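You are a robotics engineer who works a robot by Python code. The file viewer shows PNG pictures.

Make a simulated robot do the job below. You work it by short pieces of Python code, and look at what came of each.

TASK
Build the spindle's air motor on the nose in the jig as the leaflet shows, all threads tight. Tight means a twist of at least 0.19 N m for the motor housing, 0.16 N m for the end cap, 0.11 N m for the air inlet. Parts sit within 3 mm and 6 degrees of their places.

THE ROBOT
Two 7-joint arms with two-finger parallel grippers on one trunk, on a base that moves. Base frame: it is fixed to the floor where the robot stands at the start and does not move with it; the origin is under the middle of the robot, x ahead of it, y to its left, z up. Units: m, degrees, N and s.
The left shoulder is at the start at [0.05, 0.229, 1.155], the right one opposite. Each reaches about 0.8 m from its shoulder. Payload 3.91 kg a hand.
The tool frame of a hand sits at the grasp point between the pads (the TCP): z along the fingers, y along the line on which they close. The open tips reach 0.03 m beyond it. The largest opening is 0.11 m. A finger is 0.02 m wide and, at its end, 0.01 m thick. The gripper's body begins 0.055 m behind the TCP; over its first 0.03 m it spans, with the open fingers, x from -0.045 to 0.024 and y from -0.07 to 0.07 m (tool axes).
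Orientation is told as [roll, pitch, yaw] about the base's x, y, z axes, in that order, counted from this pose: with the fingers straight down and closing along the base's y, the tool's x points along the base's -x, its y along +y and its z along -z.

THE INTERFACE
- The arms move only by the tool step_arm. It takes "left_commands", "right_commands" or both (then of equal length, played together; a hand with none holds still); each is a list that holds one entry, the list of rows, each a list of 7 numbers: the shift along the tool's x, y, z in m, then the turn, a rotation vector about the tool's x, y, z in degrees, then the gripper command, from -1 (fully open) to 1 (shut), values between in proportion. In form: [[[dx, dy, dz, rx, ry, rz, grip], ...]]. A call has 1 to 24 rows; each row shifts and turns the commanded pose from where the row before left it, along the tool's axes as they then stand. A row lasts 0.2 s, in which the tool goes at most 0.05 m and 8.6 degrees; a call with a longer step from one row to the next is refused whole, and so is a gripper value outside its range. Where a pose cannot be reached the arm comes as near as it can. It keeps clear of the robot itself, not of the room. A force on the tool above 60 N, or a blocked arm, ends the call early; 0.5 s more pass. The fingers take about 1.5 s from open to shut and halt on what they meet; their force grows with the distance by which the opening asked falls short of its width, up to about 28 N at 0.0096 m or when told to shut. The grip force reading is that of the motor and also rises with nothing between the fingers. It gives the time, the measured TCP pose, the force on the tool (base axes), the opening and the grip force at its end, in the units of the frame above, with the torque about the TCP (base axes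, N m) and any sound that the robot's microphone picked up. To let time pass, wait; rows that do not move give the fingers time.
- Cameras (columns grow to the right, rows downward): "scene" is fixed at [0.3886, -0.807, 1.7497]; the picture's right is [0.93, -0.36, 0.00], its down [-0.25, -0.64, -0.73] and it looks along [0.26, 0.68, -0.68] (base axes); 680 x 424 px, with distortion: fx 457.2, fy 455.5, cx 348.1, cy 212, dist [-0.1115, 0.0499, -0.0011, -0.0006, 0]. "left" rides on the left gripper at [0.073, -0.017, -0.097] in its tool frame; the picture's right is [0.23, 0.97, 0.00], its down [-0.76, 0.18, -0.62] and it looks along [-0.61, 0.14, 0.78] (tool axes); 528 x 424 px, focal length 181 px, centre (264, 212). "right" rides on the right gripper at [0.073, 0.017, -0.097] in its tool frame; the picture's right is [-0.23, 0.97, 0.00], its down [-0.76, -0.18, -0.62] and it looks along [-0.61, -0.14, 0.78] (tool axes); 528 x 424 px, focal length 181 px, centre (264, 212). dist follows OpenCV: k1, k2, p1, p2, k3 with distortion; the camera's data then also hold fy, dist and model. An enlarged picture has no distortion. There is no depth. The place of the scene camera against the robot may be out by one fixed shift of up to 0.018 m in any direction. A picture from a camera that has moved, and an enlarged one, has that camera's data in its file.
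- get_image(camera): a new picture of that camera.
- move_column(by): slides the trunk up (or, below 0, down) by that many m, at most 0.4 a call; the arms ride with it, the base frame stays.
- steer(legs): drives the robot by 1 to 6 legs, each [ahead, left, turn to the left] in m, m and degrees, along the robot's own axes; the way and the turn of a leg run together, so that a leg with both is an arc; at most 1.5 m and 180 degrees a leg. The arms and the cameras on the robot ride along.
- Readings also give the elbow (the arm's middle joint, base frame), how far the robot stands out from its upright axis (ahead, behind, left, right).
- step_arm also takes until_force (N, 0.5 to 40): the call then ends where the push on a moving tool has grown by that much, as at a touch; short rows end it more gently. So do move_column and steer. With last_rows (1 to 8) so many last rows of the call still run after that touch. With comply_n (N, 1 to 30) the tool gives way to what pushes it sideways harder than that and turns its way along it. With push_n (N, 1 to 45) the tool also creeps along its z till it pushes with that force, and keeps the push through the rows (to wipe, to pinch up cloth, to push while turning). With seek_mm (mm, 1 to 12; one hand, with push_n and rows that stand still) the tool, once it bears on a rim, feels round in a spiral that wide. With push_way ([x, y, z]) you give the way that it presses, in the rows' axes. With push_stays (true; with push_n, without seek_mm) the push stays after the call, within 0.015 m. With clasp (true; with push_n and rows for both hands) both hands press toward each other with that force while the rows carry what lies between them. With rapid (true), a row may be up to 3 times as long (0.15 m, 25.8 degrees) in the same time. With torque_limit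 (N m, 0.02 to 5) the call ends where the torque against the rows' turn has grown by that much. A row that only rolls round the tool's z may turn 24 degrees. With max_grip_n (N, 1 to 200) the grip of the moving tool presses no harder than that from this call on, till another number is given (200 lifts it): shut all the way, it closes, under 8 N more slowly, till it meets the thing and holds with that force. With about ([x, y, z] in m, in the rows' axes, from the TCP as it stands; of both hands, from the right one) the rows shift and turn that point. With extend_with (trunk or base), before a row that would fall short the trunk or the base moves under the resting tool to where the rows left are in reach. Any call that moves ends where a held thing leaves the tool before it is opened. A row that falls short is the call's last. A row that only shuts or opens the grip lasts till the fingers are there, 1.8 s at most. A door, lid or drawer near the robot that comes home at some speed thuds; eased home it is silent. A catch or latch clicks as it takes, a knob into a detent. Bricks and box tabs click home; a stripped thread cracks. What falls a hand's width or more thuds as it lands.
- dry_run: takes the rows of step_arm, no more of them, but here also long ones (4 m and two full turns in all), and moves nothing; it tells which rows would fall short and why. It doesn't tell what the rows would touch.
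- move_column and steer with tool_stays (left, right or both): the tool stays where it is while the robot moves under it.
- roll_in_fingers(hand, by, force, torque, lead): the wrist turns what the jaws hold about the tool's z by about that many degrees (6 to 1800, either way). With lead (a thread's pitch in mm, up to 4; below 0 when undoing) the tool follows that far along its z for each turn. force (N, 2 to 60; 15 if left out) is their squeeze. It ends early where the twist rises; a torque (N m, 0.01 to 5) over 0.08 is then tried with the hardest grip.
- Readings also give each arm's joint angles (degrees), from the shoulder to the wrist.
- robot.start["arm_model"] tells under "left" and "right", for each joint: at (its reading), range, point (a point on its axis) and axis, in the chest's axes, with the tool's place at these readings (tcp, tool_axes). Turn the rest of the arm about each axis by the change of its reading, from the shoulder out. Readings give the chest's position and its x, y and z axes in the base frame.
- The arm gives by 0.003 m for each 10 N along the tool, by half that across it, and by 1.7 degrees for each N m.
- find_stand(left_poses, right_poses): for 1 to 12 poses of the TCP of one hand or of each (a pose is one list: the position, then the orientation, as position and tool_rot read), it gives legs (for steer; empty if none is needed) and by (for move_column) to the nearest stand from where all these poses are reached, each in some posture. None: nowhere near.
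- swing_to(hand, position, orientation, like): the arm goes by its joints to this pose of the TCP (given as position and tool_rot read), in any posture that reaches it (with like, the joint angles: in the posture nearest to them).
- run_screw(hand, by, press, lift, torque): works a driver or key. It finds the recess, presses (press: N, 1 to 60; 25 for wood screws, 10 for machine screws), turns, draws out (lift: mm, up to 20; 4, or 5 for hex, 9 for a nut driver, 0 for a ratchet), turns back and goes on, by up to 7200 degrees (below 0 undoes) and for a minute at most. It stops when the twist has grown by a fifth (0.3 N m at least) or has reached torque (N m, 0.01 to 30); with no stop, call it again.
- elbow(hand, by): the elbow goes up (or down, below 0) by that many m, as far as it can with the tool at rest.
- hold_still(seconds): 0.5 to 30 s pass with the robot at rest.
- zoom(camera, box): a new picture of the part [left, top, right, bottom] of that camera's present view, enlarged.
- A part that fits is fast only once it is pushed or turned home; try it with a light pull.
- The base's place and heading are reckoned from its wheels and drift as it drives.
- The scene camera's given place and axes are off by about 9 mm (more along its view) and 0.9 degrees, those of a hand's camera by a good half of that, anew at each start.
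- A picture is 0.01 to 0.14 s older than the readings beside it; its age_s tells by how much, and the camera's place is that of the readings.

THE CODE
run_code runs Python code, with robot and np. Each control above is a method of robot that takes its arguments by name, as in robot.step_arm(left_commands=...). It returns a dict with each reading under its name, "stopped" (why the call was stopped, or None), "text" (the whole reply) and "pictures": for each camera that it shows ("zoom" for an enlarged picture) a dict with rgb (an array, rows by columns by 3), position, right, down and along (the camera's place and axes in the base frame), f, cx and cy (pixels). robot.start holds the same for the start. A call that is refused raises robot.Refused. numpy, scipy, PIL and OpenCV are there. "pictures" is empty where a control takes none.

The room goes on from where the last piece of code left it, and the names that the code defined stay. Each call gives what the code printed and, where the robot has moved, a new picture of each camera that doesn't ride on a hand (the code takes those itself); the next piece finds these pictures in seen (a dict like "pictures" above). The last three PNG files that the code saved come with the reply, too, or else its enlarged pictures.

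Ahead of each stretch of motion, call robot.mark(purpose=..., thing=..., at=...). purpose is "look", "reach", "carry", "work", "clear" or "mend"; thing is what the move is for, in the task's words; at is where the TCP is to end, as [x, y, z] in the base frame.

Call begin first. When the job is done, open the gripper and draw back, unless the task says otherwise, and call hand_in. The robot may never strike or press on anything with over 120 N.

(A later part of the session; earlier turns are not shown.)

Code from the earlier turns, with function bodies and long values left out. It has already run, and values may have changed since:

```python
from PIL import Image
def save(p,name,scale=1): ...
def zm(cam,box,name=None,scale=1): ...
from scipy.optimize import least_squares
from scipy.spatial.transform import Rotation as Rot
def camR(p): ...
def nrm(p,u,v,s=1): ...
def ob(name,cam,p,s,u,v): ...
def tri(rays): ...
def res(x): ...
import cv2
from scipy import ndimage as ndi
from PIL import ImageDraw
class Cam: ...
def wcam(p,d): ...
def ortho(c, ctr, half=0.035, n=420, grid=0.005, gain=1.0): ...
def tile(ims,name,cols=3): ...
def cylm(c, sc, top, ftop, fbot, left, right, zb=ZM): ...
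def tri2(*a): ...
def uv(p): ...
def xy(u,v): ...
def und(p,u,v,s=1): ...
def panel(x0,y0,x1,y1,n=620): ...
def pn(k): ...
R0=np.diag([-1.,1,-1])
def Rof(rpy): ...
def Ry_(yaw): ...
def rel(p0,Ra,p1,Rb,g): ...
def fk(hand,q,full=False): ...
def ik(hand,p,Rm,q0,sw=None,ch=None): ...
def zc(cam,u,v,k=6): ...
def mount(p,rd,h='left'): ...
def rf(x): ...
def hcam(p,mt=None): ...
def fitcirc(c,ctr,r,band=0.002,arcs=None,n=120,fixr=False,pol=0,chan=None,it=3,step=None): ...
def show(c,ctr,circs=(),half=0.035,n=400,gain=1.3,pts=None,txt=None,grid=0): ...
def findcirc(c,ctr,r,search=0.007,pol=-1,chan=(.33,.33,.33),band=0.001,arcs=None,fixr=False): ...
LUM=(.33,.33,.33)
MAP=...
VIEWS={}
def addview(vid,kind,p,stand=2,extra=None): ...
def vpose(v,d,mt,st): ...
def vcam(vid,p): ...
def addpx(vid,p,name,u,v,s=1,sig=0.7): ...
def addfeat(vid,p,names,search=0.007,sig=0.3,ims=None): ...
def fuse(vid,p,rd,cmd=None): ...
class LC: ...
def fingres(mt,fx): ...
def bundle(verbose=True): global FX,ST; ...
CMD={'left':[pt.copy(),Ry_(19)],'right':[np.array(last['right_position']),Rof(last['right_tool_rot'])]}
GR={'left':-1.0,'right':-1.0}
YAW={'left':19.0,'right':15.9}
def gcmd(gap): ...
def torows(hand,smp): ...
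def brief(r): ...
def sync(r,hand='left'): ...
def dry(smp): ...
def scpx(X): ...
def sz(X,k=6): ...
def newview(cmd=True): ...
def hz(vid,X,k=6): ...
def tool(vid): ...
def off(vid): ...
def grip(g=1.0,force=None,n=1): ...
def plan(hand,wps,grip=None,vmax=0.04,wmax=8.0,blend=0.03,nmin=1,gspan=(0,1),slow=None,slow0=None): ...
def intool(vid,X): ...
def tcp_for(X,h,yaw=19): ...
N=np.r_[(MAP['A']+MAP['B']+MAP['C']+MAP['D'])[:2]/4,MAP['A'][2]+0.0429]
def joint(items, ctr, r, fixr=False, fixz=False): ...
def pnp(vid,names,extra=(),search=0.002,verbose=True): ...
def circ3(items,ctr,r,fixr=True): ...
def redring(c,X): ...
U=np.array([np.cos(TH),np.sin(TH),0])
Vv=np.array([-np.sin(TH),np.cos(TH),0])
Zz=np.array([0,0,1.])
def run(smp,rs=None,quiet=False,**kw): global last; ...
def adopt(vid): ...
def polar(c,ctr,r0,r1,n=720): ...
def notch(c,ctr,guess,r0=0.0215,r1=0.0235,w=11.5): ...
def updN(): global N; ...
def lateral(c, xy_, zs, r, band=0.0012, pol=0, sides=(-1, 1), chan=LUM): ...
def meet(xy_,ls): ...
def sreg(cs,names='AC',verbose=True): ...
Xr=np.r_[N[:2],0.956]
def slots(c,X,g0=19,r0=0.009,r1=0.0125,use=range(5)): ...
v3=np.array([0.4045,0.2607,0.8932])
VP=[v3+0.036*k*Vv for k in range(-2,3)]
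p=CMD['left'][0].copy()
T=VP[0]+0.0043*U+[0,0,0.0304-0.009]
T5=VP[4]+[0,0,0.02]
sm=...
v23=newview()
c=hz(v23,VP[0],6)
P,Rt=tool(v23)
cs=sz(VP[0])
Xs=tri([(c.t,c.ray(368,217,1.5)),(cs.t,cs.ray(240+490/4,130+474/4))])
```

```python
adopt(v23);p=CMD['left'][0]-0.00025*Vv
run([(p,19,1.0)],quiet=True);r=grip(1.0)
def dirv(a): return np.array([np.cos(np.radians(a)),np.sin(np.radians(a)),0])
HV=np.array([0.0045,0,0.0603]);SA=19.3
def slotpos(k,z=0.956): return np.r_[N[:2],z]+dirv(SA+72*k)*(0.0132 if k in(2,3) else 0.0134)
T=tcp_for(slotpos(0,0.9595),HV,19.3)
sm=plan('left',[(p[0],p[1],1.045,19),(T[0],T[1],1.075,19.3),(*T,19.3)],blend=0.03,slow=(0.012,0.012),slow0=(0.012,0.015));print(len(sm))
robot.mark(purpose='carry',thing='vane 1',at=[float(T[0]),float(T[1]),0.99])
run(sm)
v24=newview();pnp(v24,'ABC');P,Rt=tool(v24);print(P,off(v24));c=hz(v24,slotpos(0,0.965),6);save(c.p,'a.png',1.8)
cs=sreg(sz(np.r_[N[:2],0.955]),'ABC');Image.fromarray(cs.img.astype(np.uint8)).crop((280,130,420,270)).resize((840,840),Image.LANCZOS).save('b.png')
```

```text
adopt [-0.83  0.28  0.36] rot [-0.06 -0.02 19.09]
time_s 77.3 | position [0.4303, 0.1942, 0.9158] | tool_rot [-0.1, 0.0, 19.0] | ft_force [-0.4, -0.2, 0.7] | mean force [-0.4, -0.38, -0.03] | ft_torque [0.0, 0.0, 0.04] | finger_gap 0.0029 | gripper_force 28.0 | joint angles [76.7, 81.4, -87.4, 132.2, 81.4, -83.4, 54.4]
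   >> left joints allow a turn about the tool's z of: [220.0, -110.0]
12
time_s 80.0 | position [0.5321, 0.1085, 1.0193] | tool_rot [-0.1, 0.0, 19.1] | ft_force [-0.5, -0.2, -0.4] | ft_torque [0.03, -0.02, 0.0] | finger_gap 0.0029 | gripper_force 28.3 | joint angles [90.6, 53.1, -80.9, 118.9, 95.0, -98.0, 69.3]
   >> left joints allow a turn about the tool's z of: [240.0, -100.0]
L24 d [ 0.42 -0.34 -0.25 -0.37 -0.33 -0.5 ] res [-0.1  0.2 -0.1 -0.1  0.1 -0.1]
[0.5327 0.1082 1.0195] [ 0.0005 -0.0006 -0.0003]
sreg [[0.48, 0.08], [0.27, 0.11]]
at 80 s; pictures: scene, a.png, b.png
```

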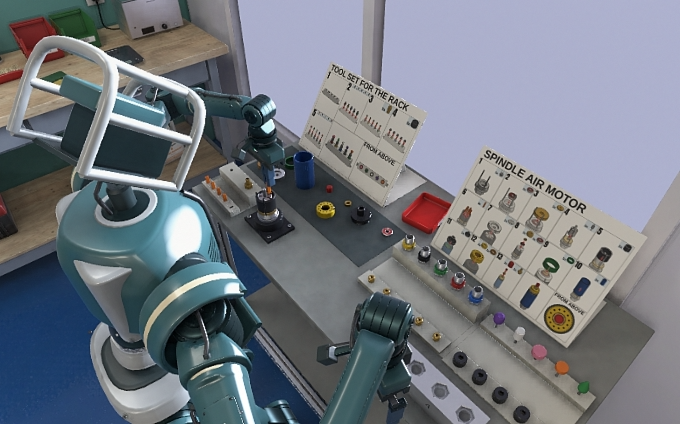

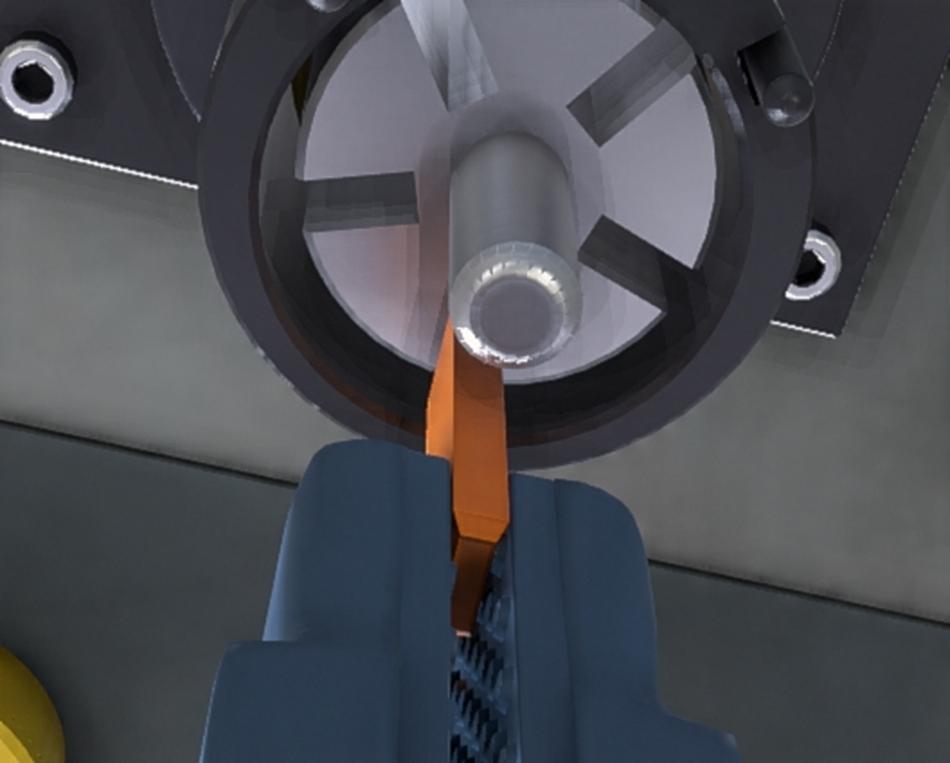

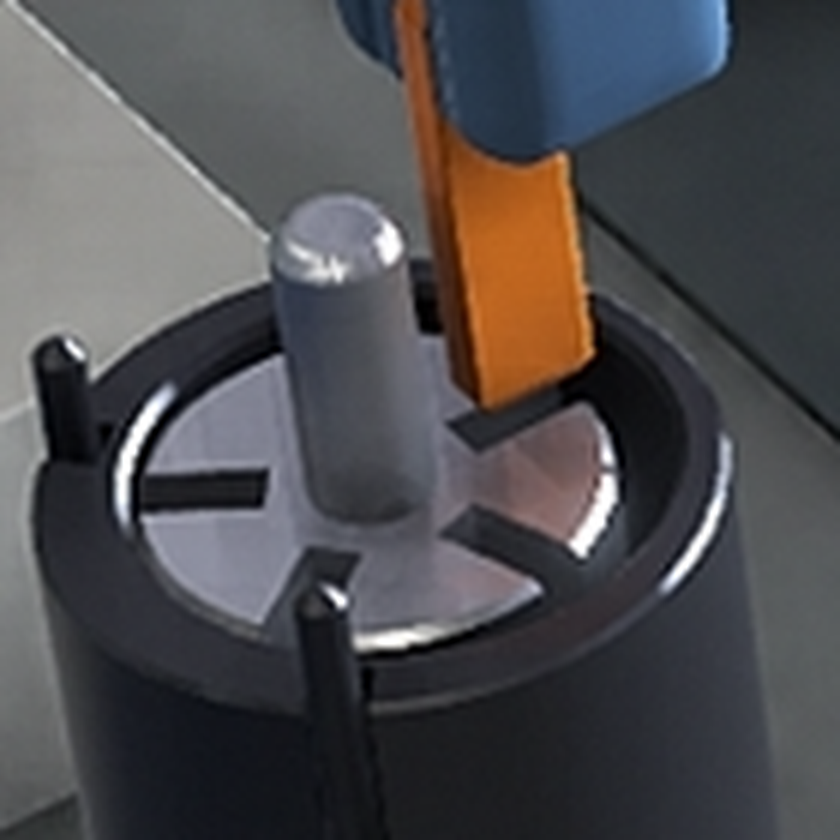

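```python
def crop(c,X,half,scale,lines,gain=1.3):
    u,v=c.proj(X);u0,v0=int(u-half),int(v-half)
    im=Image.fromarray((255*(np.clip(c.img,0,255)/255)**(1/gain)).astype(np.uint8)).crop((u0,v0,u0+2*half,v0+2*half)).resize((int(2*half*scale),)*2,Image.LANCZOS);d=ImageDraw.Draw(im)
    for Lp,col in lines:
        Lp=np.array(Lp)
        for a,b in zip(Lp[:-1],Lp[1:]):
            qa,qb=(c.proj(a)-[u0,v0])*scale,(c.proj(b)-[u0,v0])*scale;n=max(2,int(np.linalg.norm(qb-qa)/5)+1)
            d.point([tuple(q) for q in np.linspace(qa,qb,n)],fill=col)
    return im
def vanelines(P,Rt,hx,zt=0.0208,Lv=0.0395,w=0.0048,t=0.00175,hx2=None):
    hx2=hx if hx2 is None else hx2;o=[]
    W=lambda x,y,z:P+Rt@np.array([x+hx+(hx2-hx)*(z-zt)/Lv,y,z])
    for sx in(-1,1):
        for sy in(-1,1): o.append(([W(sx*w,sy*t,zt+0.0015),W(sx*w,sy*t,zt+Lv-0.0015)],(0,255,255)))
    for z in(zt,zt+Lv): o.append(([W(a*(w-0.0008),b*(t-0.0005),z) for a,b in[(1,1),(1,-1),(-1,-1),(-1,1),(1,1)]],(0,255,255)))
    return o
def slotlines(z=0.956,C=None):
    o=[];C=N if C is None else C
    for k in range(5):
        d=dirv(SA+72*k);t=dirv(SA+72*k+90);c0=np.r_[C[:2],z]
        o.append(([c0+d*0.0175+t*0.00218,c0+d*0.00785+t*0.00218,c0+d*0.00785-t*0.00218,c0+d*0.0175-t*0.00218],(0,255,0)))
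    return o
print(slots(c,Xr,use=(1,2,3,4)),slots(cs,Xr,use=(0,2,4)))
ln=vanelines(P,Rt,0.0045)+slotlines()
tile([crop(c,slotpos(0,0.965),200,1.7,ln),crop(cs,slotpos(0,0.962),50,6.8,ln)],'a.png')
e=P+Rt@HV-slotpos(0);print('radial',e@dirv(SA),'tang',e@dirv(SA+90),'height',e[2])
```

```text
{1: 18.88, 2: 19.0, 3: 22.12, 4: 19.62} {0: 20.0, 2: 18.75, 4: 18.62}
radial 0.00030683734313802533 tang -0.0008626383073975549 height 0.003240185139208207
at 80 s; pictures: a.png
```

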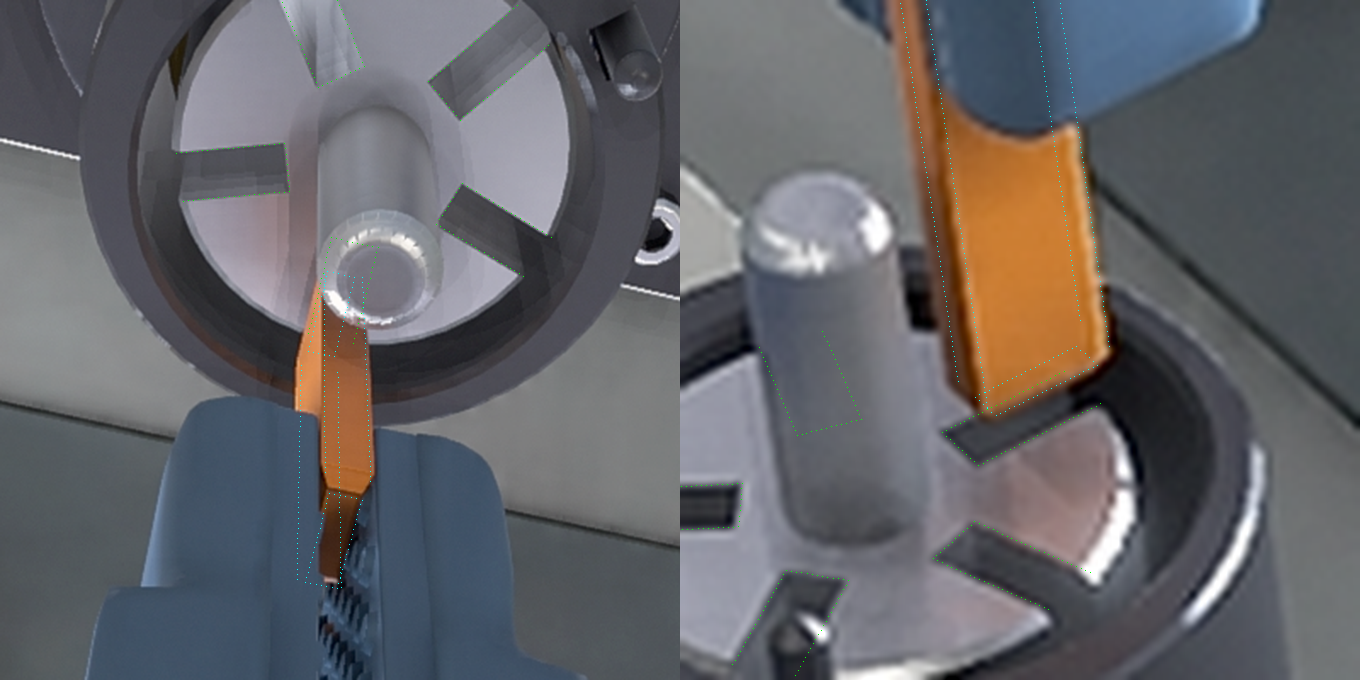

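```python
adopt(v24)
def vane_in(corr,ztip,yaw):
    p=CMD['left'][0]+corr;D=p[2]-(ztip+0.0304)
    zs=[0.0005,0.001,0.003,0.005,0.007]+list(np.linspace(0.007,D,int(np.ceil((D-0.007)/0.005))+1)[1:])
    return run([(p-[0,0,z],yaw,1.0) for z in zs],until_force=3)
r=vane_in(0.00085*dirv(SA+90)-0.0001*dirv(SA),0.960,19.3)
if not r['stopped']:
    run([(CMD['left'][0].copy(),YAW['left'],gcmd(0.009))]*2)
cs=sreg(sz(np.r_[N[:2],0.955]),'ABC');Image.fromarray(cs.img.astype(np.uint8)).crop((280,130,420,270)).resize((700,700),Image.LANCZOS).save('b.png')
v25=newview();c=hz(v25,slotpos(0,0.965),5);save(c.p,'a.png',1.3)
```

```text
adopt [ 0.54 -0.64 -0.26] rot [-0.09 -0.01 19.15]
time_s 82.4 | position [0.5311, 0.1088, 0.9912] | tool_rot [-0.1, 0.0, 19.0] | ft_force [0.4, -0.8, 0.3] | ft_torque [0.01, -0.04, 0.01] | finger_gap 0.0029 | gripper_force 28.0 | joint angles [87.8, 53.8, -83.3, 119.7, 91.3, -94.8, 68.9]
   >> left joints allow a turn about the tool's z of: [240.0, -100.0]
time_s 83.2 | position [0.5311, 0.1088, 0.9913] | tool_rot [-0.1, 0.0, 19.0] | ft_force [-0.7, 0.2, -0.4] | mean force [0.16, 0.25, -0.03] | ft_torque [0.0, 0.01, -0.03] | finger_gap 0.0097 | gripper_force 0.1 | joint angles [87.8, 53.8, -83.3, 119.7, 91.3, -94.8, 68.9]
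   >> left joints allow a turn about the tool's z of: [240.0, -100.0]
sreg [[0.5, 0.07], [0.27, 0.11]]
at 83 s; pictures: scene, b.png, a.png
```

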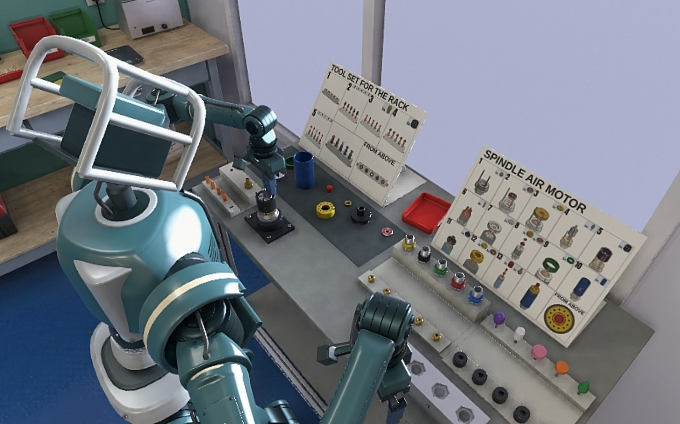

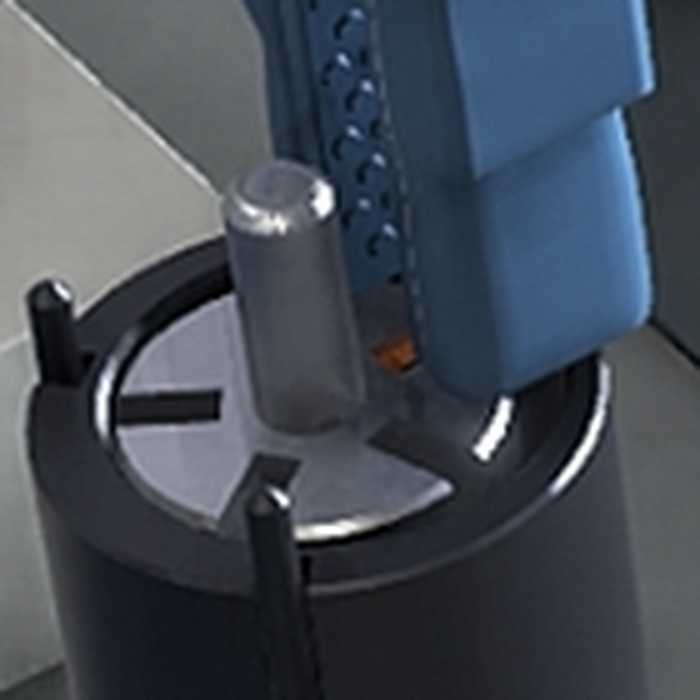

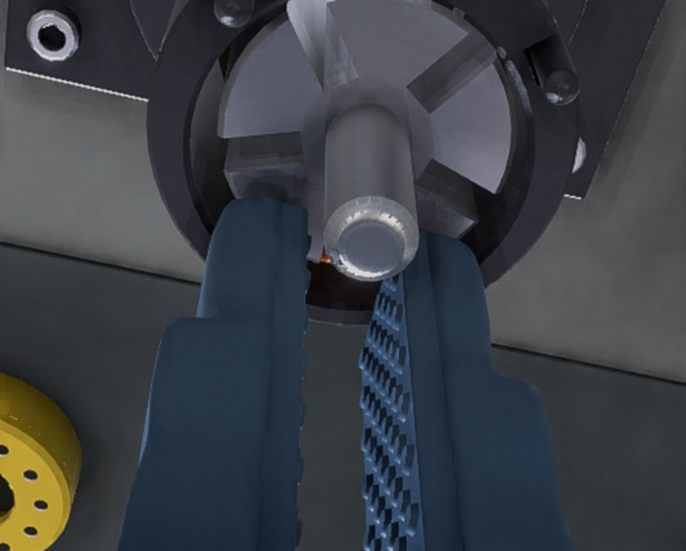

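```python
def omask(c):
    I=c.img;return ((I[...,0]-I[...,2])/(I[...,0]+I[...,2]+8)>0.42)&(I[...,0]>1.45*I[...,1])
def vanefit(vid,k):
    c=hz(vid,VP[k]-[0,0,0.008],6);m=omask(c);lab,n=ndi.label(m);q=c.proj(VP[k]-[0,0,0.008])
    cen=np.array(ndi.center_of_mass(m,lab,range(1,n+1)))[:,::-1];ar=ndi.sum(m,lab,range(1,n+1))
    j=np.argmax(ar/(1+(np.linalg.norm(cen-q,axis=1)/40)**2))+1
    k_=max(cv2.findContours((lab==j).astype(np.uint8),cv2.RETR_EXTERNAL,cv2.CHAIN_APPROX_NONE)[0],key=len)[::4,0]+0.5
    vs=np.array([[a*0.005,b*0.00175,z] for a in(-1,1) for b in(-1,1) for z in(0.868,0.8928)]+[[a*0.0042,b*0.00135,0.8943] for a in(-1,1) for b in(-1,1)])
    def hull(x): return cv2.convexHull(c.proj(np.r_[VP[k][:2],0]+(vs[:,:1]+x[0]*1e-3)*U+(vs[:,1:2]+x[1]*1e-3)*Vv+vs[:,2:]*Zz).astype(np.float32))
    def f(x):
        h=hull(x);return np.array([cv2.pointPolygonTest(h,(float(a),float(b)),True)-0.5 for a,b in k_])
    s=least_squares(f,[0.1,0.1],diff_step=0.1,loss='soft_l1');X=VP[k]+s.x[0]*1e-3*U+s.x[1]*1e-3*Vv
    im=Image.fromarray(c.img.astype(np.uint8));ImageDraw.Draw(im).polygon([tuple(a) for a in hull(s.x)[:,0]],outline=(0,255,255))
    print('vane',k,'du,dv',s.x.round(2),'rms',np.sqrt((s.fun**2).mean()).round(2),'in tool',(intool(vid,X)*1e3).round(2))
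    return X,im
def vane_reach(k,hx):
    p=CMD['left'][0].copy();y0=YAW['left'];T=VP[k]+hx*U+[0,0,0.0304-0.0087]
    robot.mark(purpose='reach',thing=f'vane {k+1}',at=[float(x) for x in T])
    sm=plan('left',[(p[0],p[1],1.04,y0),(T[0],T[1],1.0,19+(y0-19)*0.25),(T[0],T[1],0.945,19),(*T,19)],grip=gcmd(0.013),gspan=(0.25,1),blend=0.02,slow=(0.02,0.012))
    run(sm);vid=newview();X,im=vanefit(vid,k);im.save('a.png');return vid,X
vid,Xv=vane_reach(1,-0.0045)
```

```text
time_s 85.8 | position [0.4108, 0.2265, 0.9152] | tool_rot [-0.1, -0.1, 19.0] | ft_force [-0.6, 1.2, 0.6] | ft_torque [0.02, 0.0, -0.02] | finger_gap 0.0128 | gripper_force 0.0 | joint angles [74.3, 88.5, -86.4, 131.4, 81.7, -81.1, 46.6]
   >> left joints allow a turn about the tool's z of: [210.0, -120.0]
vane 1 du,dv [-1.35 -0.07] rms 3.45 in tool [-3.77 -1.09 21.79]
at 86 s; pictures: scene, a.png
```

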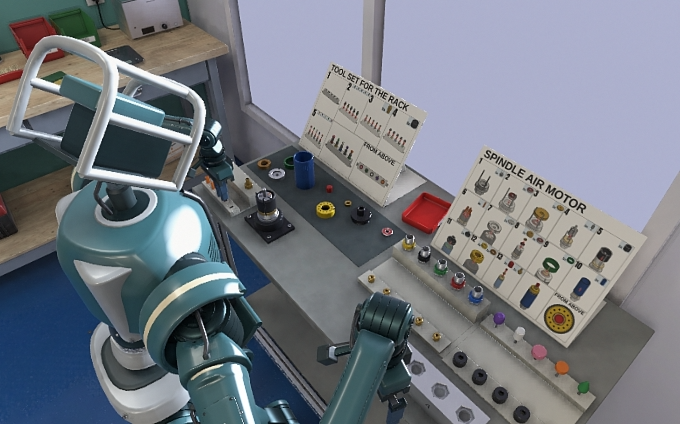

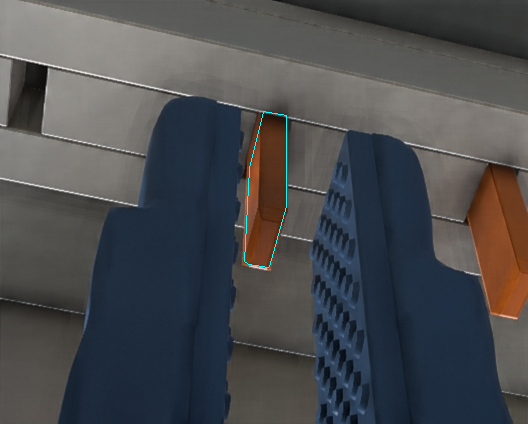

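```python
def vane_carry(vid,Xv,k,slot,hx,dx=0.0):
    global HV
    adopt(vid);p=np.r_[Xv[:2],0]+hx*U+dx*U;p[2]=CMD['left'][0][2]
    run([(p,19,GR['left']),(p,19,GR['left']),(p,19,1.0),(p,19,1.0),(p,19,1.0)])
    yaw=SA+72*slot+(0 if hx>0 else 180);yaw=(yaw+180)%360-180
    HV=np.array([hx,0,p[2]-0.8943+0.0397]);T=tcp_for(slotpos(slot,0.9595),HV,yaw)
    sm=plan('left',[(p[0],p[1],0.94,19),(p[0],p[1],1.05,19+(yaw-19)*0.3),(T[0],T[1],1.075,19+(yaw-19)*0.9),(*T,yaw)],blend=0.03,slow=(0.012,0.012),slow0=(0.012,0.015))
    robot.mark(purpose='carry',thing=f'vane {k+1}',at=[float(T[0]),float(T[1]),0.995])
    run(sm)
    return vane_look(slot)
def pnpa(vid,names='ABCD',verbose=True):
    # bolts that are seen whole only
    c0=vcam(vid,VIEWS[vid]['p']);used=''
    for n in names:
        q=c0.proj(MAP[n])
        if not(10<q[0]<518 and 8<q[1]<416): continue
        c=hz(vid,MAP[n]);ctr,rr,e,E=findcirc(c,MAP[n],0.0024,0.002,1,LUM,band=0.0007)
        a=np.radians(np.arange(0,360,10));ring=c.samp(c.proj(ctr+0.0034*np.stack([np.cos(a),np.sin(a),0*a],-1)));inn=c.samp(c.proj(ctr+0.001*np.stack([np.cos(a),np.sin(a),0*a],-1))).mean(1)
        if 0.0022<rr<0.003 and ring.mean(1).min()>inn.mean()+30 and inn.max()<70 and (ring[:,2]-ring[:,0]).max()<35:
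            px=np.linalg.norm(ctr-c.t)/c.f;addpx(vid,c.p,n,*c.proj(ctr),1,np.hypot(0.3,0.00008/px));used+=n
    print('bolts',used,end=' ');pnp(vid,[],verbose=verbose)
def vane_look(slot,hx2=None):
    global c,cs,P,Rt
    vid=newview();pnpa(vid);P,Rt=tool(vid);c=hz(vid,slotpos(slot,0.962),5.5);cs=sreg(sz(np.r_[N[:2],0.955]),'ABC',False)
    print('slots',slots(c,Xr),slots(cs,Xr))
    ln=vanelines(P,Rt,HV[0],zt=HV[2]-0.0397,Lv=0.0397,w=0.005)+slotlines()
    tile([crop(c,slotpos(slot,0.962),190,1.75,ln),crop(cs,slotpos(slot,0.962),50,6.65,ln)],'a.png')
    e=P+Rt@HV-slotpos(slot);d=dirv(SA+72*slot);t=dirv(SA+72*slot+90);print('radial %.2f tang %.2f height %.2f'%(e@d*1e3,e@t*1e3,e[2]*1e3),'yaw',Rot.from_matrix(Rt@R0).as_euler('xyz',degrees=True).round(2))
    adopt(vid);return vid,e,d,t
vid,e,d,t=vane_carry(vid,Xv,1,2,-0.0045,0.0003)
```

```text
adopt [-0.95  0.79  0.08] rot [-0.11 -0.04 19.06]
time_s 87.1 | position [0.4105, 0.2247, 0.9144] | tool_rot [-0.1, 0.0, 19.1] | ft_force [0.2, 0.3, 0.6] | mean force [-0.03, 0.42, 0.03] | ft_torque [0.0, -0.02, 0.0] | finger_gap 0.0028 | gripper_force 27.7 | joint angles [74.2, 88.3, -86.3, 131.6, 81.6, -81.2, 47.0]
   >> left joints allow a turn about the tool's z of: [210.0, -120.0]
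time_s 89.8 | position [0.4992, 0.1075, 1.0204] | tool_rot [-0.1, 0.1, -16.5] | ft_force [-0.7, 0.4, 0.0] | ft_torque [0.0, -0.03, -0.04] | finger_gap 0.0028 | gripper_force 28.0 | joint angles [91.0, 57.4, -80.1, 125.8, 97.0, -98.4, 36.4]
   >> left joints allow a turn about the tool's z of: [210.0, -130.0]
bolts ABD L27 d [ 0.71 -0.25 -0.25 -0.65 -0.61  1.18] res [-0.1 -0.2  0.2  0.5 -0.2 -0.2]
slots {0: 26.88, 1: 25.75, 2: 18.25, 3: 17.75, 4: 21.62} {0: 21.5, 1: 25.38, 2: 18.5, 3: 18.5, 4: 20.38}
radial -1.15 tang -0.25 height 3.53 yaw [ -0.12   0.05 -16.48]
adopt [ 1.25 -0.01  0.04] rot [ -0.12   0.05 -16.48]
at 90 s; pictures: scene, a.png
```

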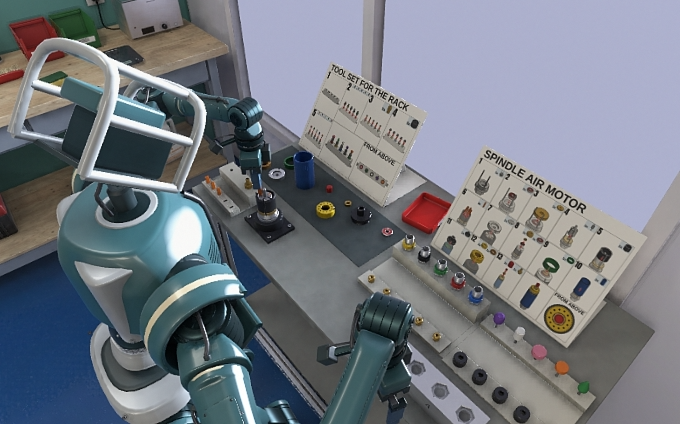

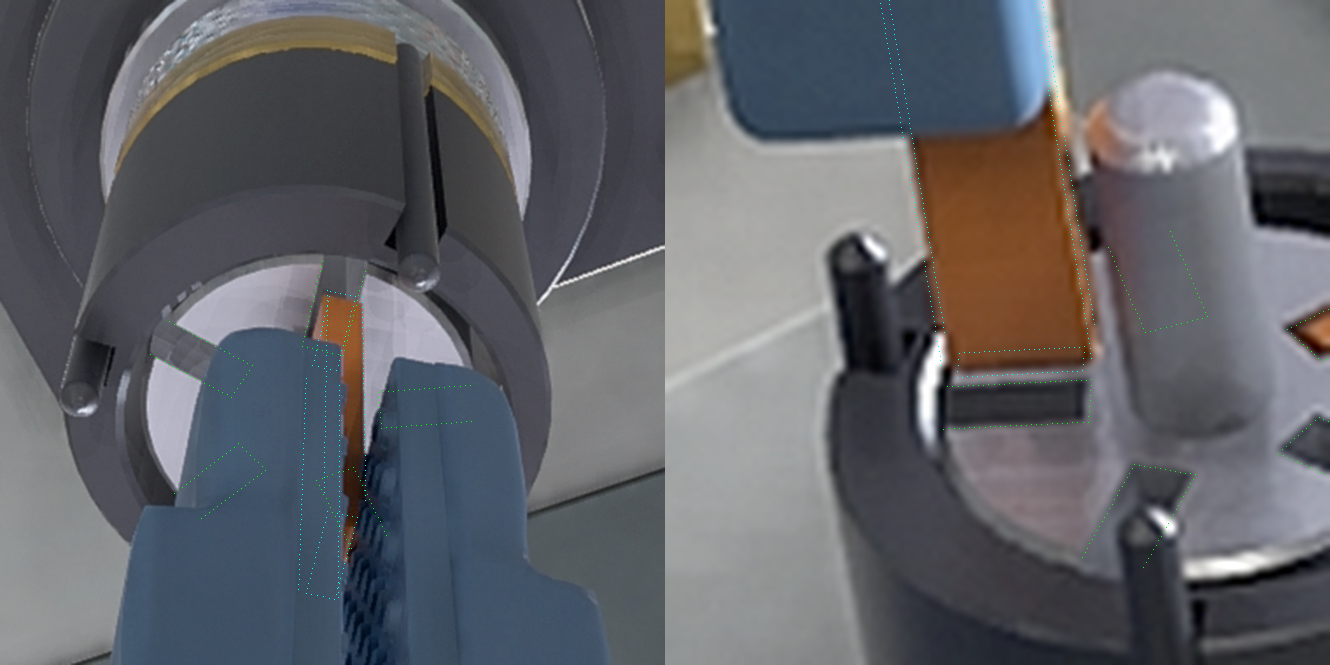

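```python
def vane_drop(corr,ztip,yaw):
    r=vane_in(corr,ztip,yaw)
    if not r['stopped']: run([(CMD['left'][0].copy(),YAW['left'],gcmd(0.009))]*2,quiet=True)
    cs=sreg(sz(np.r_[N[:2],0.955]),'ABC',False);Image.fromarray(cs.img.astype(np.uint8)).crop((280,140,400,260)).resize((540,540),Image.LANCZOS).save('b.png')
    return r
r=vane_drop(0.0014*d+0.00005*t,0.9675,YAW['left']-0.8)
```

```text
time_s 92.1 | position [0.497, 0.1067, 0.9977] | tool_rot [-0.1, 0.1, -17.2] | ft_force [0.6, 0.8, 1.3] | ft_torque [-0.01, 0.01, 0.02] | finger_gap 0.0028 | gripper_force 28.3 | joint angles [88.2, 58.0, -81.5, 126.8, 93.6, -96.2, 35.6]
   >> left joints allow a turn about the tool's z of: [200.0, -130.0]
at 93 s; pictures: scene, b.png
```

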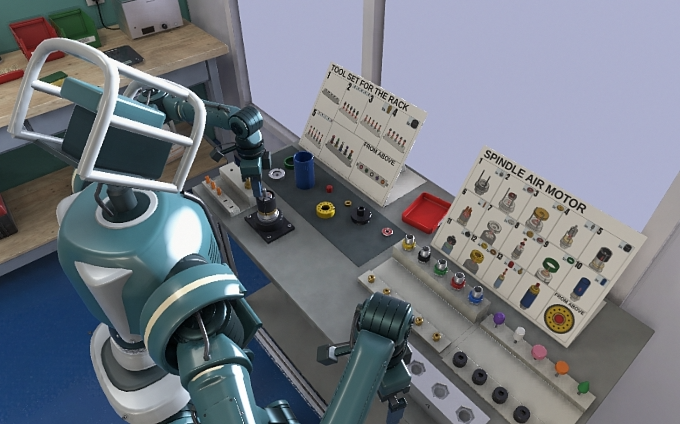

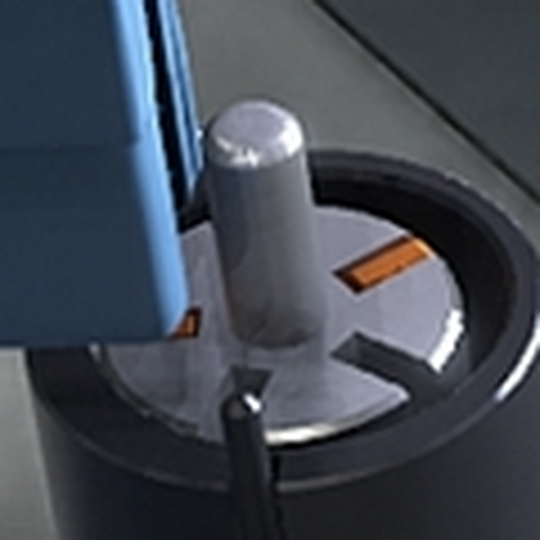

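```python
SA=18.8
VP=[v+(-0.0009*U) for v in VP]
vid,Xv=vane_reach(2,-0.0045)
```

```text
time_s 95.4 | position [0.3981, 0.2596, 0.9145] | tool_rot [0.0, 0.2, 19.1] | ft_force [-0.6, 0.6, -0.5] | ft_torque [0.02, -0.02, 0.01] | finger_gap 0.0129 | gripper_force 0.1 | joint angles [74.4, 93.2, -86.1, 128.3, 83.5, -80.5, 38.6]
   >> left joints allow a turn about the tool's z of: [210.0, -130.0]
vane 2 du,dv [0.44 0.69] rms 4.36 in tool [-5.53  0.12 21.72]
at 95 s; pictures: scene, a.png
```

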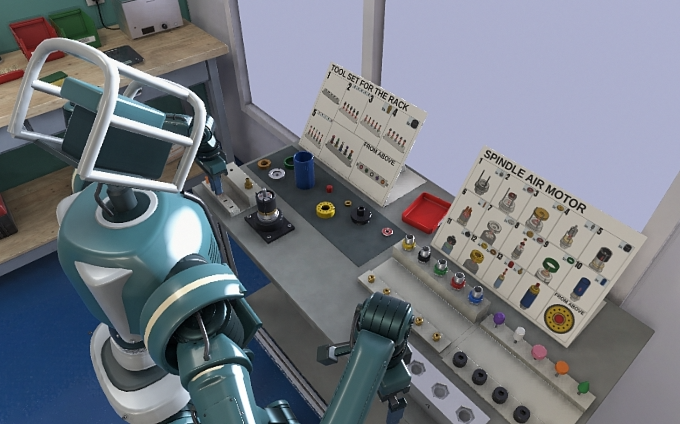

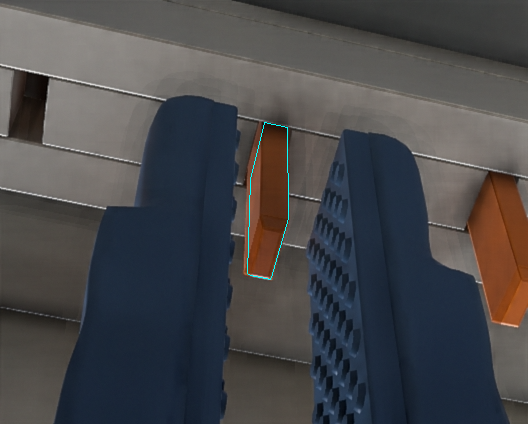

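```python
def vane_carry(vid,Xv,k,slot,hx,move=True):
    global HV
    adopt(vid);p=CMD['left'][0].copy();pre=[]
    if move: p[:2]=(np.r_[Xv[:2],0]+hx*U)[:2];pre=[(p,19,GR['left'])]*2
    run(pre+[(p,19,1.0)]*3)
    yaw=SA+72*slot+(0 if hx>0 else 180);yaw=(yaw+180)%360-180
    HV=np.array([hx,0,p[2]-0.8943+0.0397]);T=tcp_for(slotpos(slot,0.9595),HV,yaw)-[0.0009,-0.0002,0]
    sm=plan('left',[(p[0],p[1],0.94,19),(p[0],p[1],1.05,19+(yaw-19)*0.3),(T[0],T[1],1.075,19+(yaw-19)*0.9),(*T,yaw)],blend=0.03,slow=(0.012,0.012),slow0=(0.012,0.015))
    if 'every' not in dry(sm): return
    robot.mark(purpose='carry',thing=f'vane {k+1}',at=[float(T[0]),float(T[1]),0.995])
    run(sm)
    return vane_look(slot)
vid,e,d,t=vane_carry(vid,Xv,2,3,-0.0055,False)
```

```text
adopt [-0.7   0.37  0.04] rot [-0.03  0.13 19.02]
time_s 96.6 | position [0.3984, 0.2595, 0.9143] | tool_rot [0.0, 0.3, 18.9] | ft_force [-0.9, 0.2, 0.5] | mean force [-0.12, 0.0, -0.17] | ft_torque [0.02, 0.03, -0.03] | finger_gap 0.0027 | gripper_force 27.9 | joint angles [74.4, 93.1, -86.2, 128.3, 83.5, -80.4, 38.6]
   >> left joints allow a turn about the tool's z of: [210.0, -130.0]
dry: every row is in reach
time_s 99.8 | position [0.5029, 0.0869, 1.0203] | tool_rot [0.1, -0.3, 54.6] | ft_force [0.7, -0.1, 0.1] | ft_torque [0.02, -0.02, 0.02] | finger_gap 0.0027 | gripper_force 27.7 | joint angles [91.7, 53.6, -81.4, 126.0, 96.6, -97.5, 111.5]
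   >> left joints allow a turn about the tool's z of: [280.0, -60.0]
bolts ABC L29 d [ 0.27 -0.31 -0.53 -0.53 -0.06 -0.3 ] res [-0.  -0.  -0.2  0.2  0.2 -0.3]
slots {0: 12.62, 1: 26.88, 2: 26.75, 3: 11.0, 4: 19.25} {0: 20.5, 1: 17.0, 2: 21.88, 3: 24.88, 4: 19.38}
radial 1.12 tang -0.28 height 3.19 yaw [ 0.07 -0.14 54.65]
adopt [-0.02 -1.11 -0.33] rot [ 0.07 -0.14 54.65]
at 100 s; pictures: scene, a.png
```

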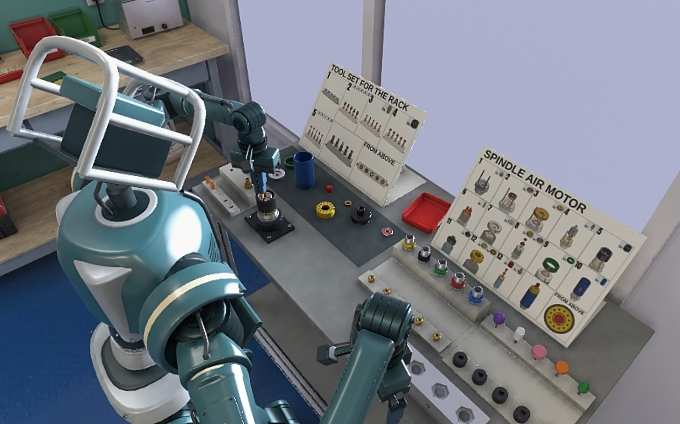

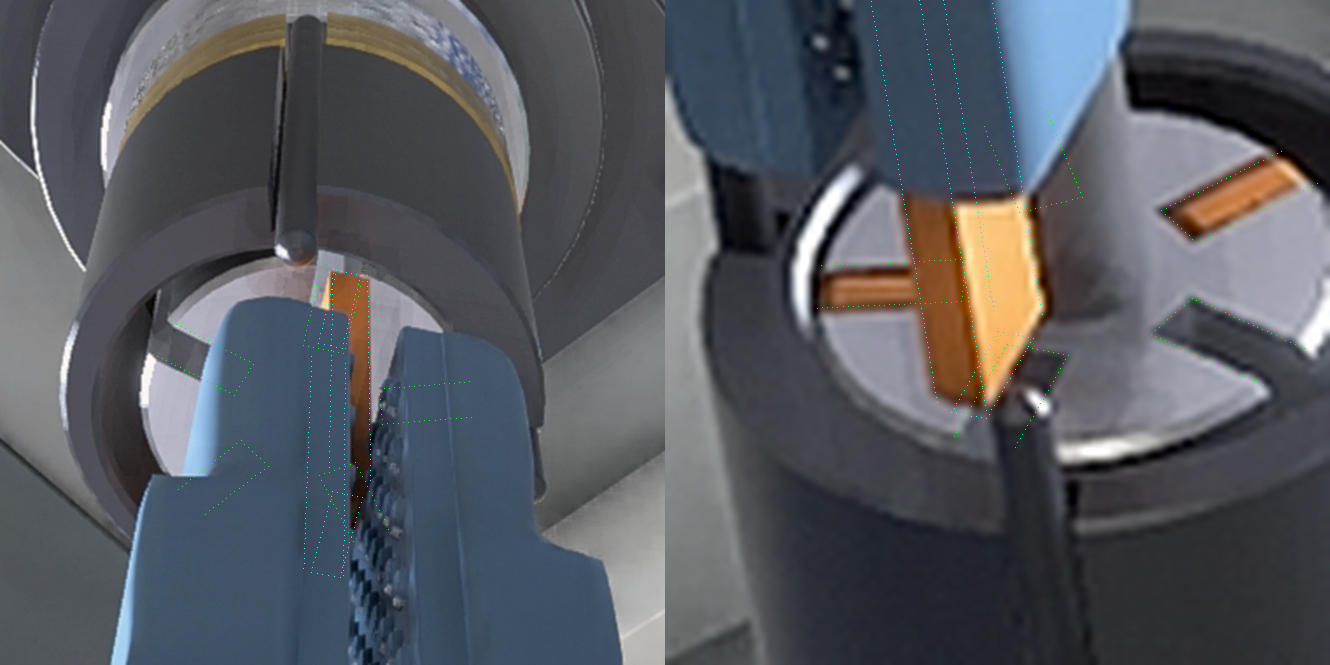

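```python
r=vane_drop(-0.00095*d+0.0003*t,0.9675,YAW['left']+0.2)
```

```text
time_s 101.9 | position [0.5037, 0.0865, 0.9984] | tool_rot [0.0, -0.3, 55.1] | ft_force [0.0, -1.2, -0.6] | ft_torque [-0.02, 0.05, 0.01] | finger_gap 0.0027 | gripper_force 28.1 | joint angles [89.1, 53.8, -82.9, 126.3, 93.2, -95.5, 111.7]
   >> left joints allow a turn about the tool's z of: [280.0, -60.0]
at 103 s; pictures: scene, b.png
```

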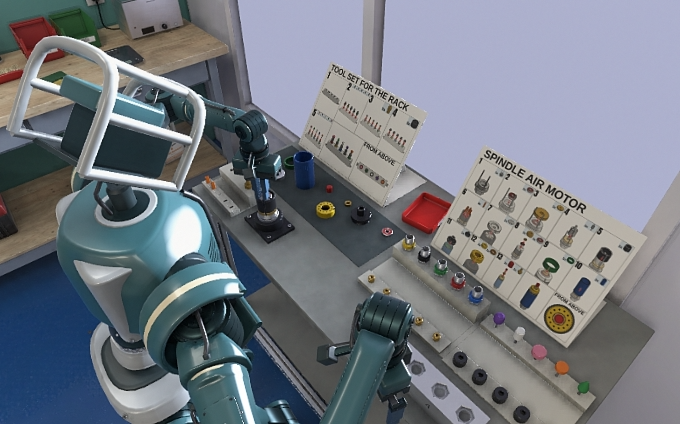

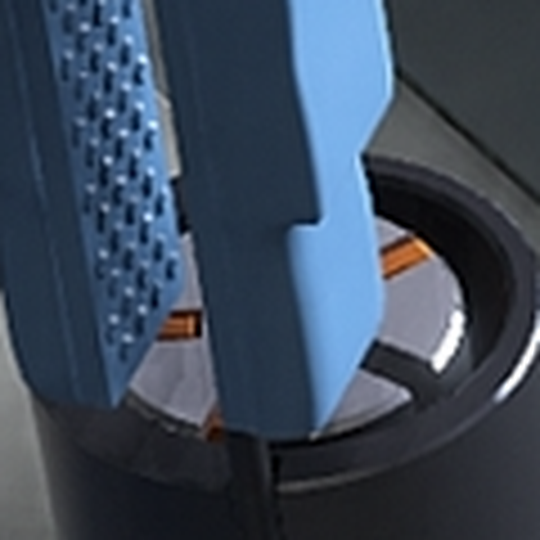

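```python
VP=[v+0.0002*U+0.0003*Vv for v in VP]
vid,Xv=vane_reach(3,0.0052)
cs=sreg(sz(np.r_[N[:2],0.955]),'ABC',False);crop(cs,Xr+[0,0,0.004],62,5,slotlines()).save('b.png');print(slots(cs,Xr))
```

```text
time_s 106.0 | position [0.3974, 0.2972, 0.9151] | tool_rot [0.1, 0.3, 19.2] | ft_force [0.4, 0.1, 0.2] | ft_torque [-0.01, 0.02, 0.0] | finger_gap 0.0128 | gripper_force 0.0 | joint angles [75.5, 95.1, -87.0, 122.3, 85.1, -79.9, 30.8]
   >> left joints allow a turn about the tool's z of: [200.0, -140.0]
vane 3 du,dv [0.35 0.29] rms 5.1 in tool [ 5.06 -0.1  21.41]
{0: 20.0, 1: 24.0, 2: 22.0, 3: 21.25, 4: 20.12}
at 106 s; pictures: scene, a.png, b.png
```

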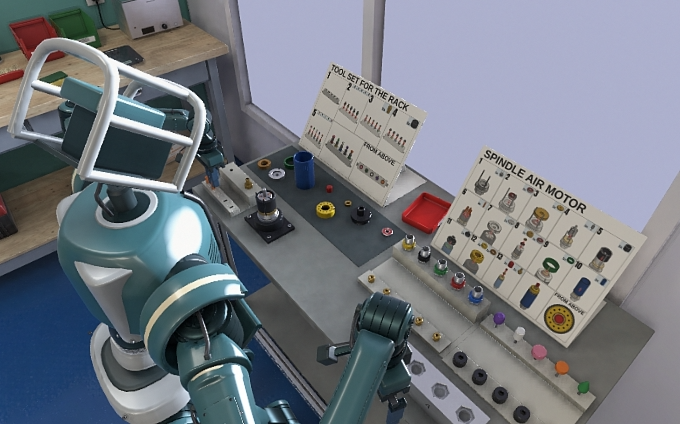

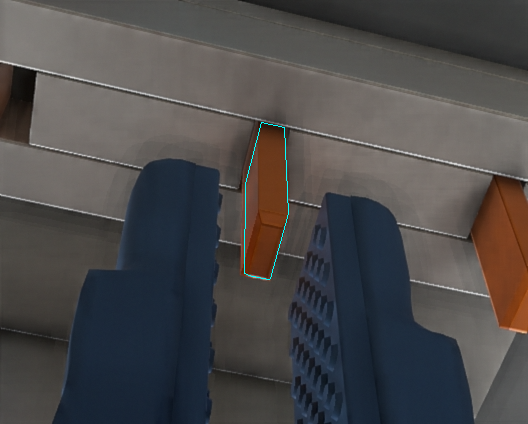

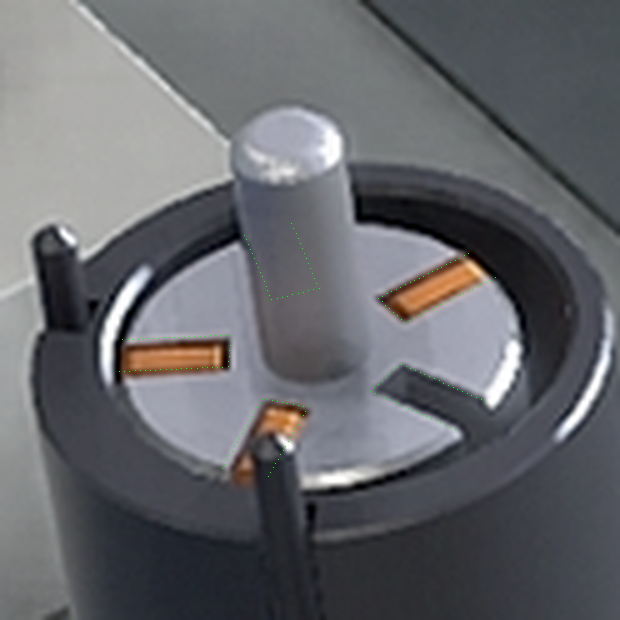

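```python
SA=19.3
vid,e,d,t=vane_carry(vid,Xv,3,1,0.005,False)
```

```text
adopt [ 0.13  0.46 -0.31] rot [ 0.03  0.17 19.15]
time_s 106.9 | position [0.3971, 0.2972, 0.9154] | tool_rot [0.1, 0.4, 19.2] | ft_force [0.0, -0.8, 0.0] | mean force [-0.29, -0.33, -0.02] | ft_torque [-0.01, -0.01, 0.0] | finger_gap 0.0032 | gripper_force 28.5 | joint angles [75.5, 95.2, -86.9, 122.4, 85.1, -79.9, 30.8]
   >> left joints allow a turn about the tool's z of: [200.0, -140.0]
dry: every row is in reach
time_s 110.2 | position [0.5151, 0.1222, 1.0203] | tool_rot [-0.3, -0.1, 91.3] | ft_force [-0.3, -1.3, -0.3] | ft_torque [-0.02, 0.02, 0.01] | finger_gap 0.0032 | gripper_force 27.8 | joint angles [92.6, 57.7, -82.5, 122.4, 96.1, -97.3, 140.6]
   >> left joints allow a turn about the tool's z of: [310.0, -30.0]
bolts BC L31 d [-0.26 -0.24 -0.64 -0.29  0.26  1.92] res [-0.4 -0.8  0.5  0.7]
slots {0: 19.62, 1: 23.62, 2: 20.88, 3: 21.88, 4: 21.5} {0: 20.0, 1: 23.25, 2: 22.0, 3: 13.12, 4: 20.12}
radial 0.04 tang 0.54 height 3.28 yaw [-0.18 -0.05 91.47]
adopt [ 0.16 -0.22 -0.22] rot [-0.18 -0.05 91.47]
at 110 s; pictures: scene, a.png
```

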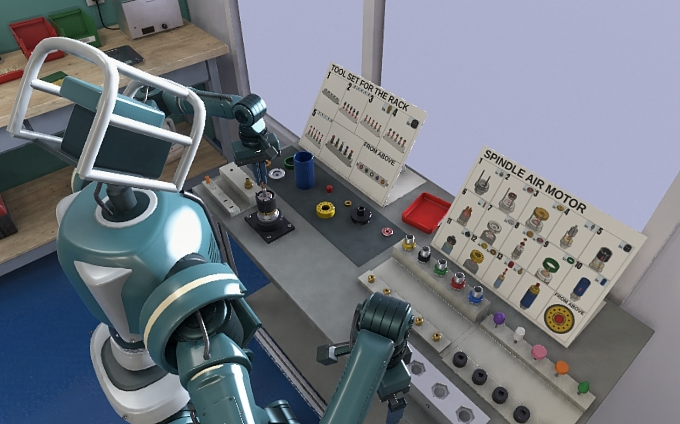

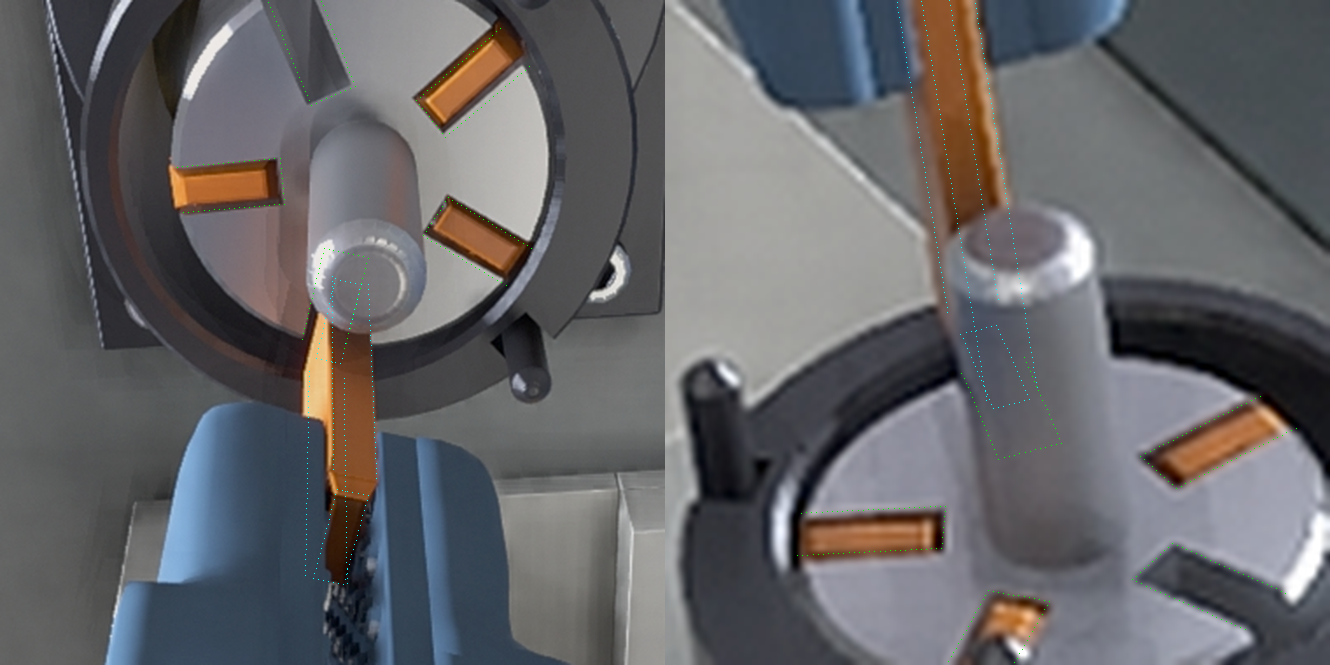

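```python
r=vane_drop(-0.00045*t,0.9605,YAW['left'])
vid=newview();c=hz(vid,Xr,5);save(c.p,'a.png',1.2)
```

```text
time_s 112.6 | position [0.5155, 0.121, 0.9911] | tool_rot [-0.3, -0.1, 91.2] | ft_force [-0.3, -0.4, -0.5] | ft_torque [-0.02, -0.04, -0.03] | finger_gap 0.0032 | gripper_force 28.2 | joint angles [89.2, 58.0, -84.3, 123.1, 92.1, -94.3, 140.4]
   >> left joints allow a turn about the tool's z of: [310.0, -30.0]
at 114 s; pictures: scene, b.png, a.png
```

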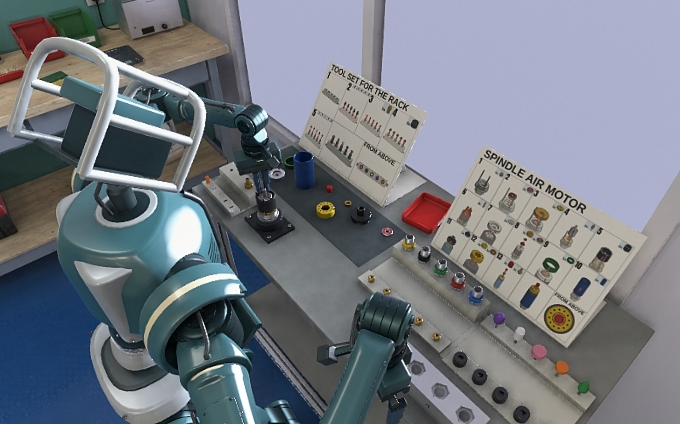

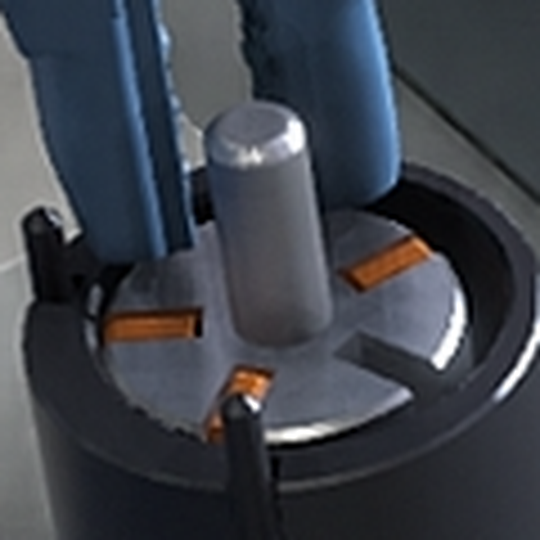

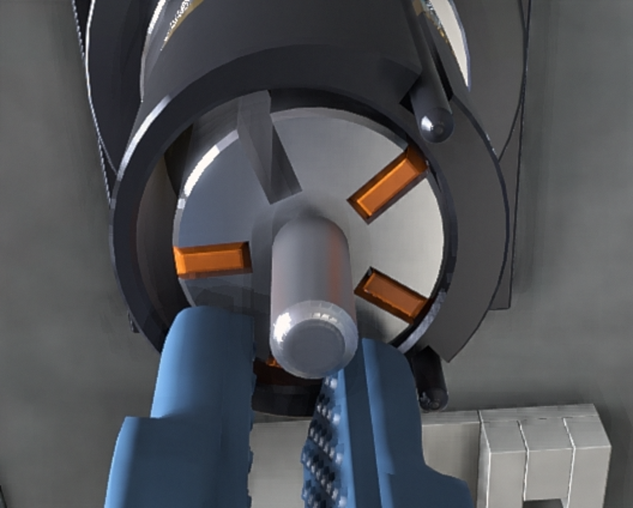

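```python
vid,Xv=vane_reach(4,0.0049)
```

```text
time_s 116.9 | position [0.3846, 0.3308, 0.9158] | tool_rot [-0.2, 0.0, 19.3] | ft_force [0.8, 0.3, 1.2] | ft_torque [-0.03, -0.02, 0.0] | finger_gap 0.013 | gripper_force 0.0 | joint angles [76.8, 98.4, -87.9, 118.0, 86.7, -79.4, 23.2]
   >> left joints allow a turn about the tool's z of: [190.0, -140.0]
vane 4 du,dv [ 0.61 -0.08] rms 4.87 in tool [ 4.13 -0.37 22.05]
at 117 s; pictures: scene, a.png
```

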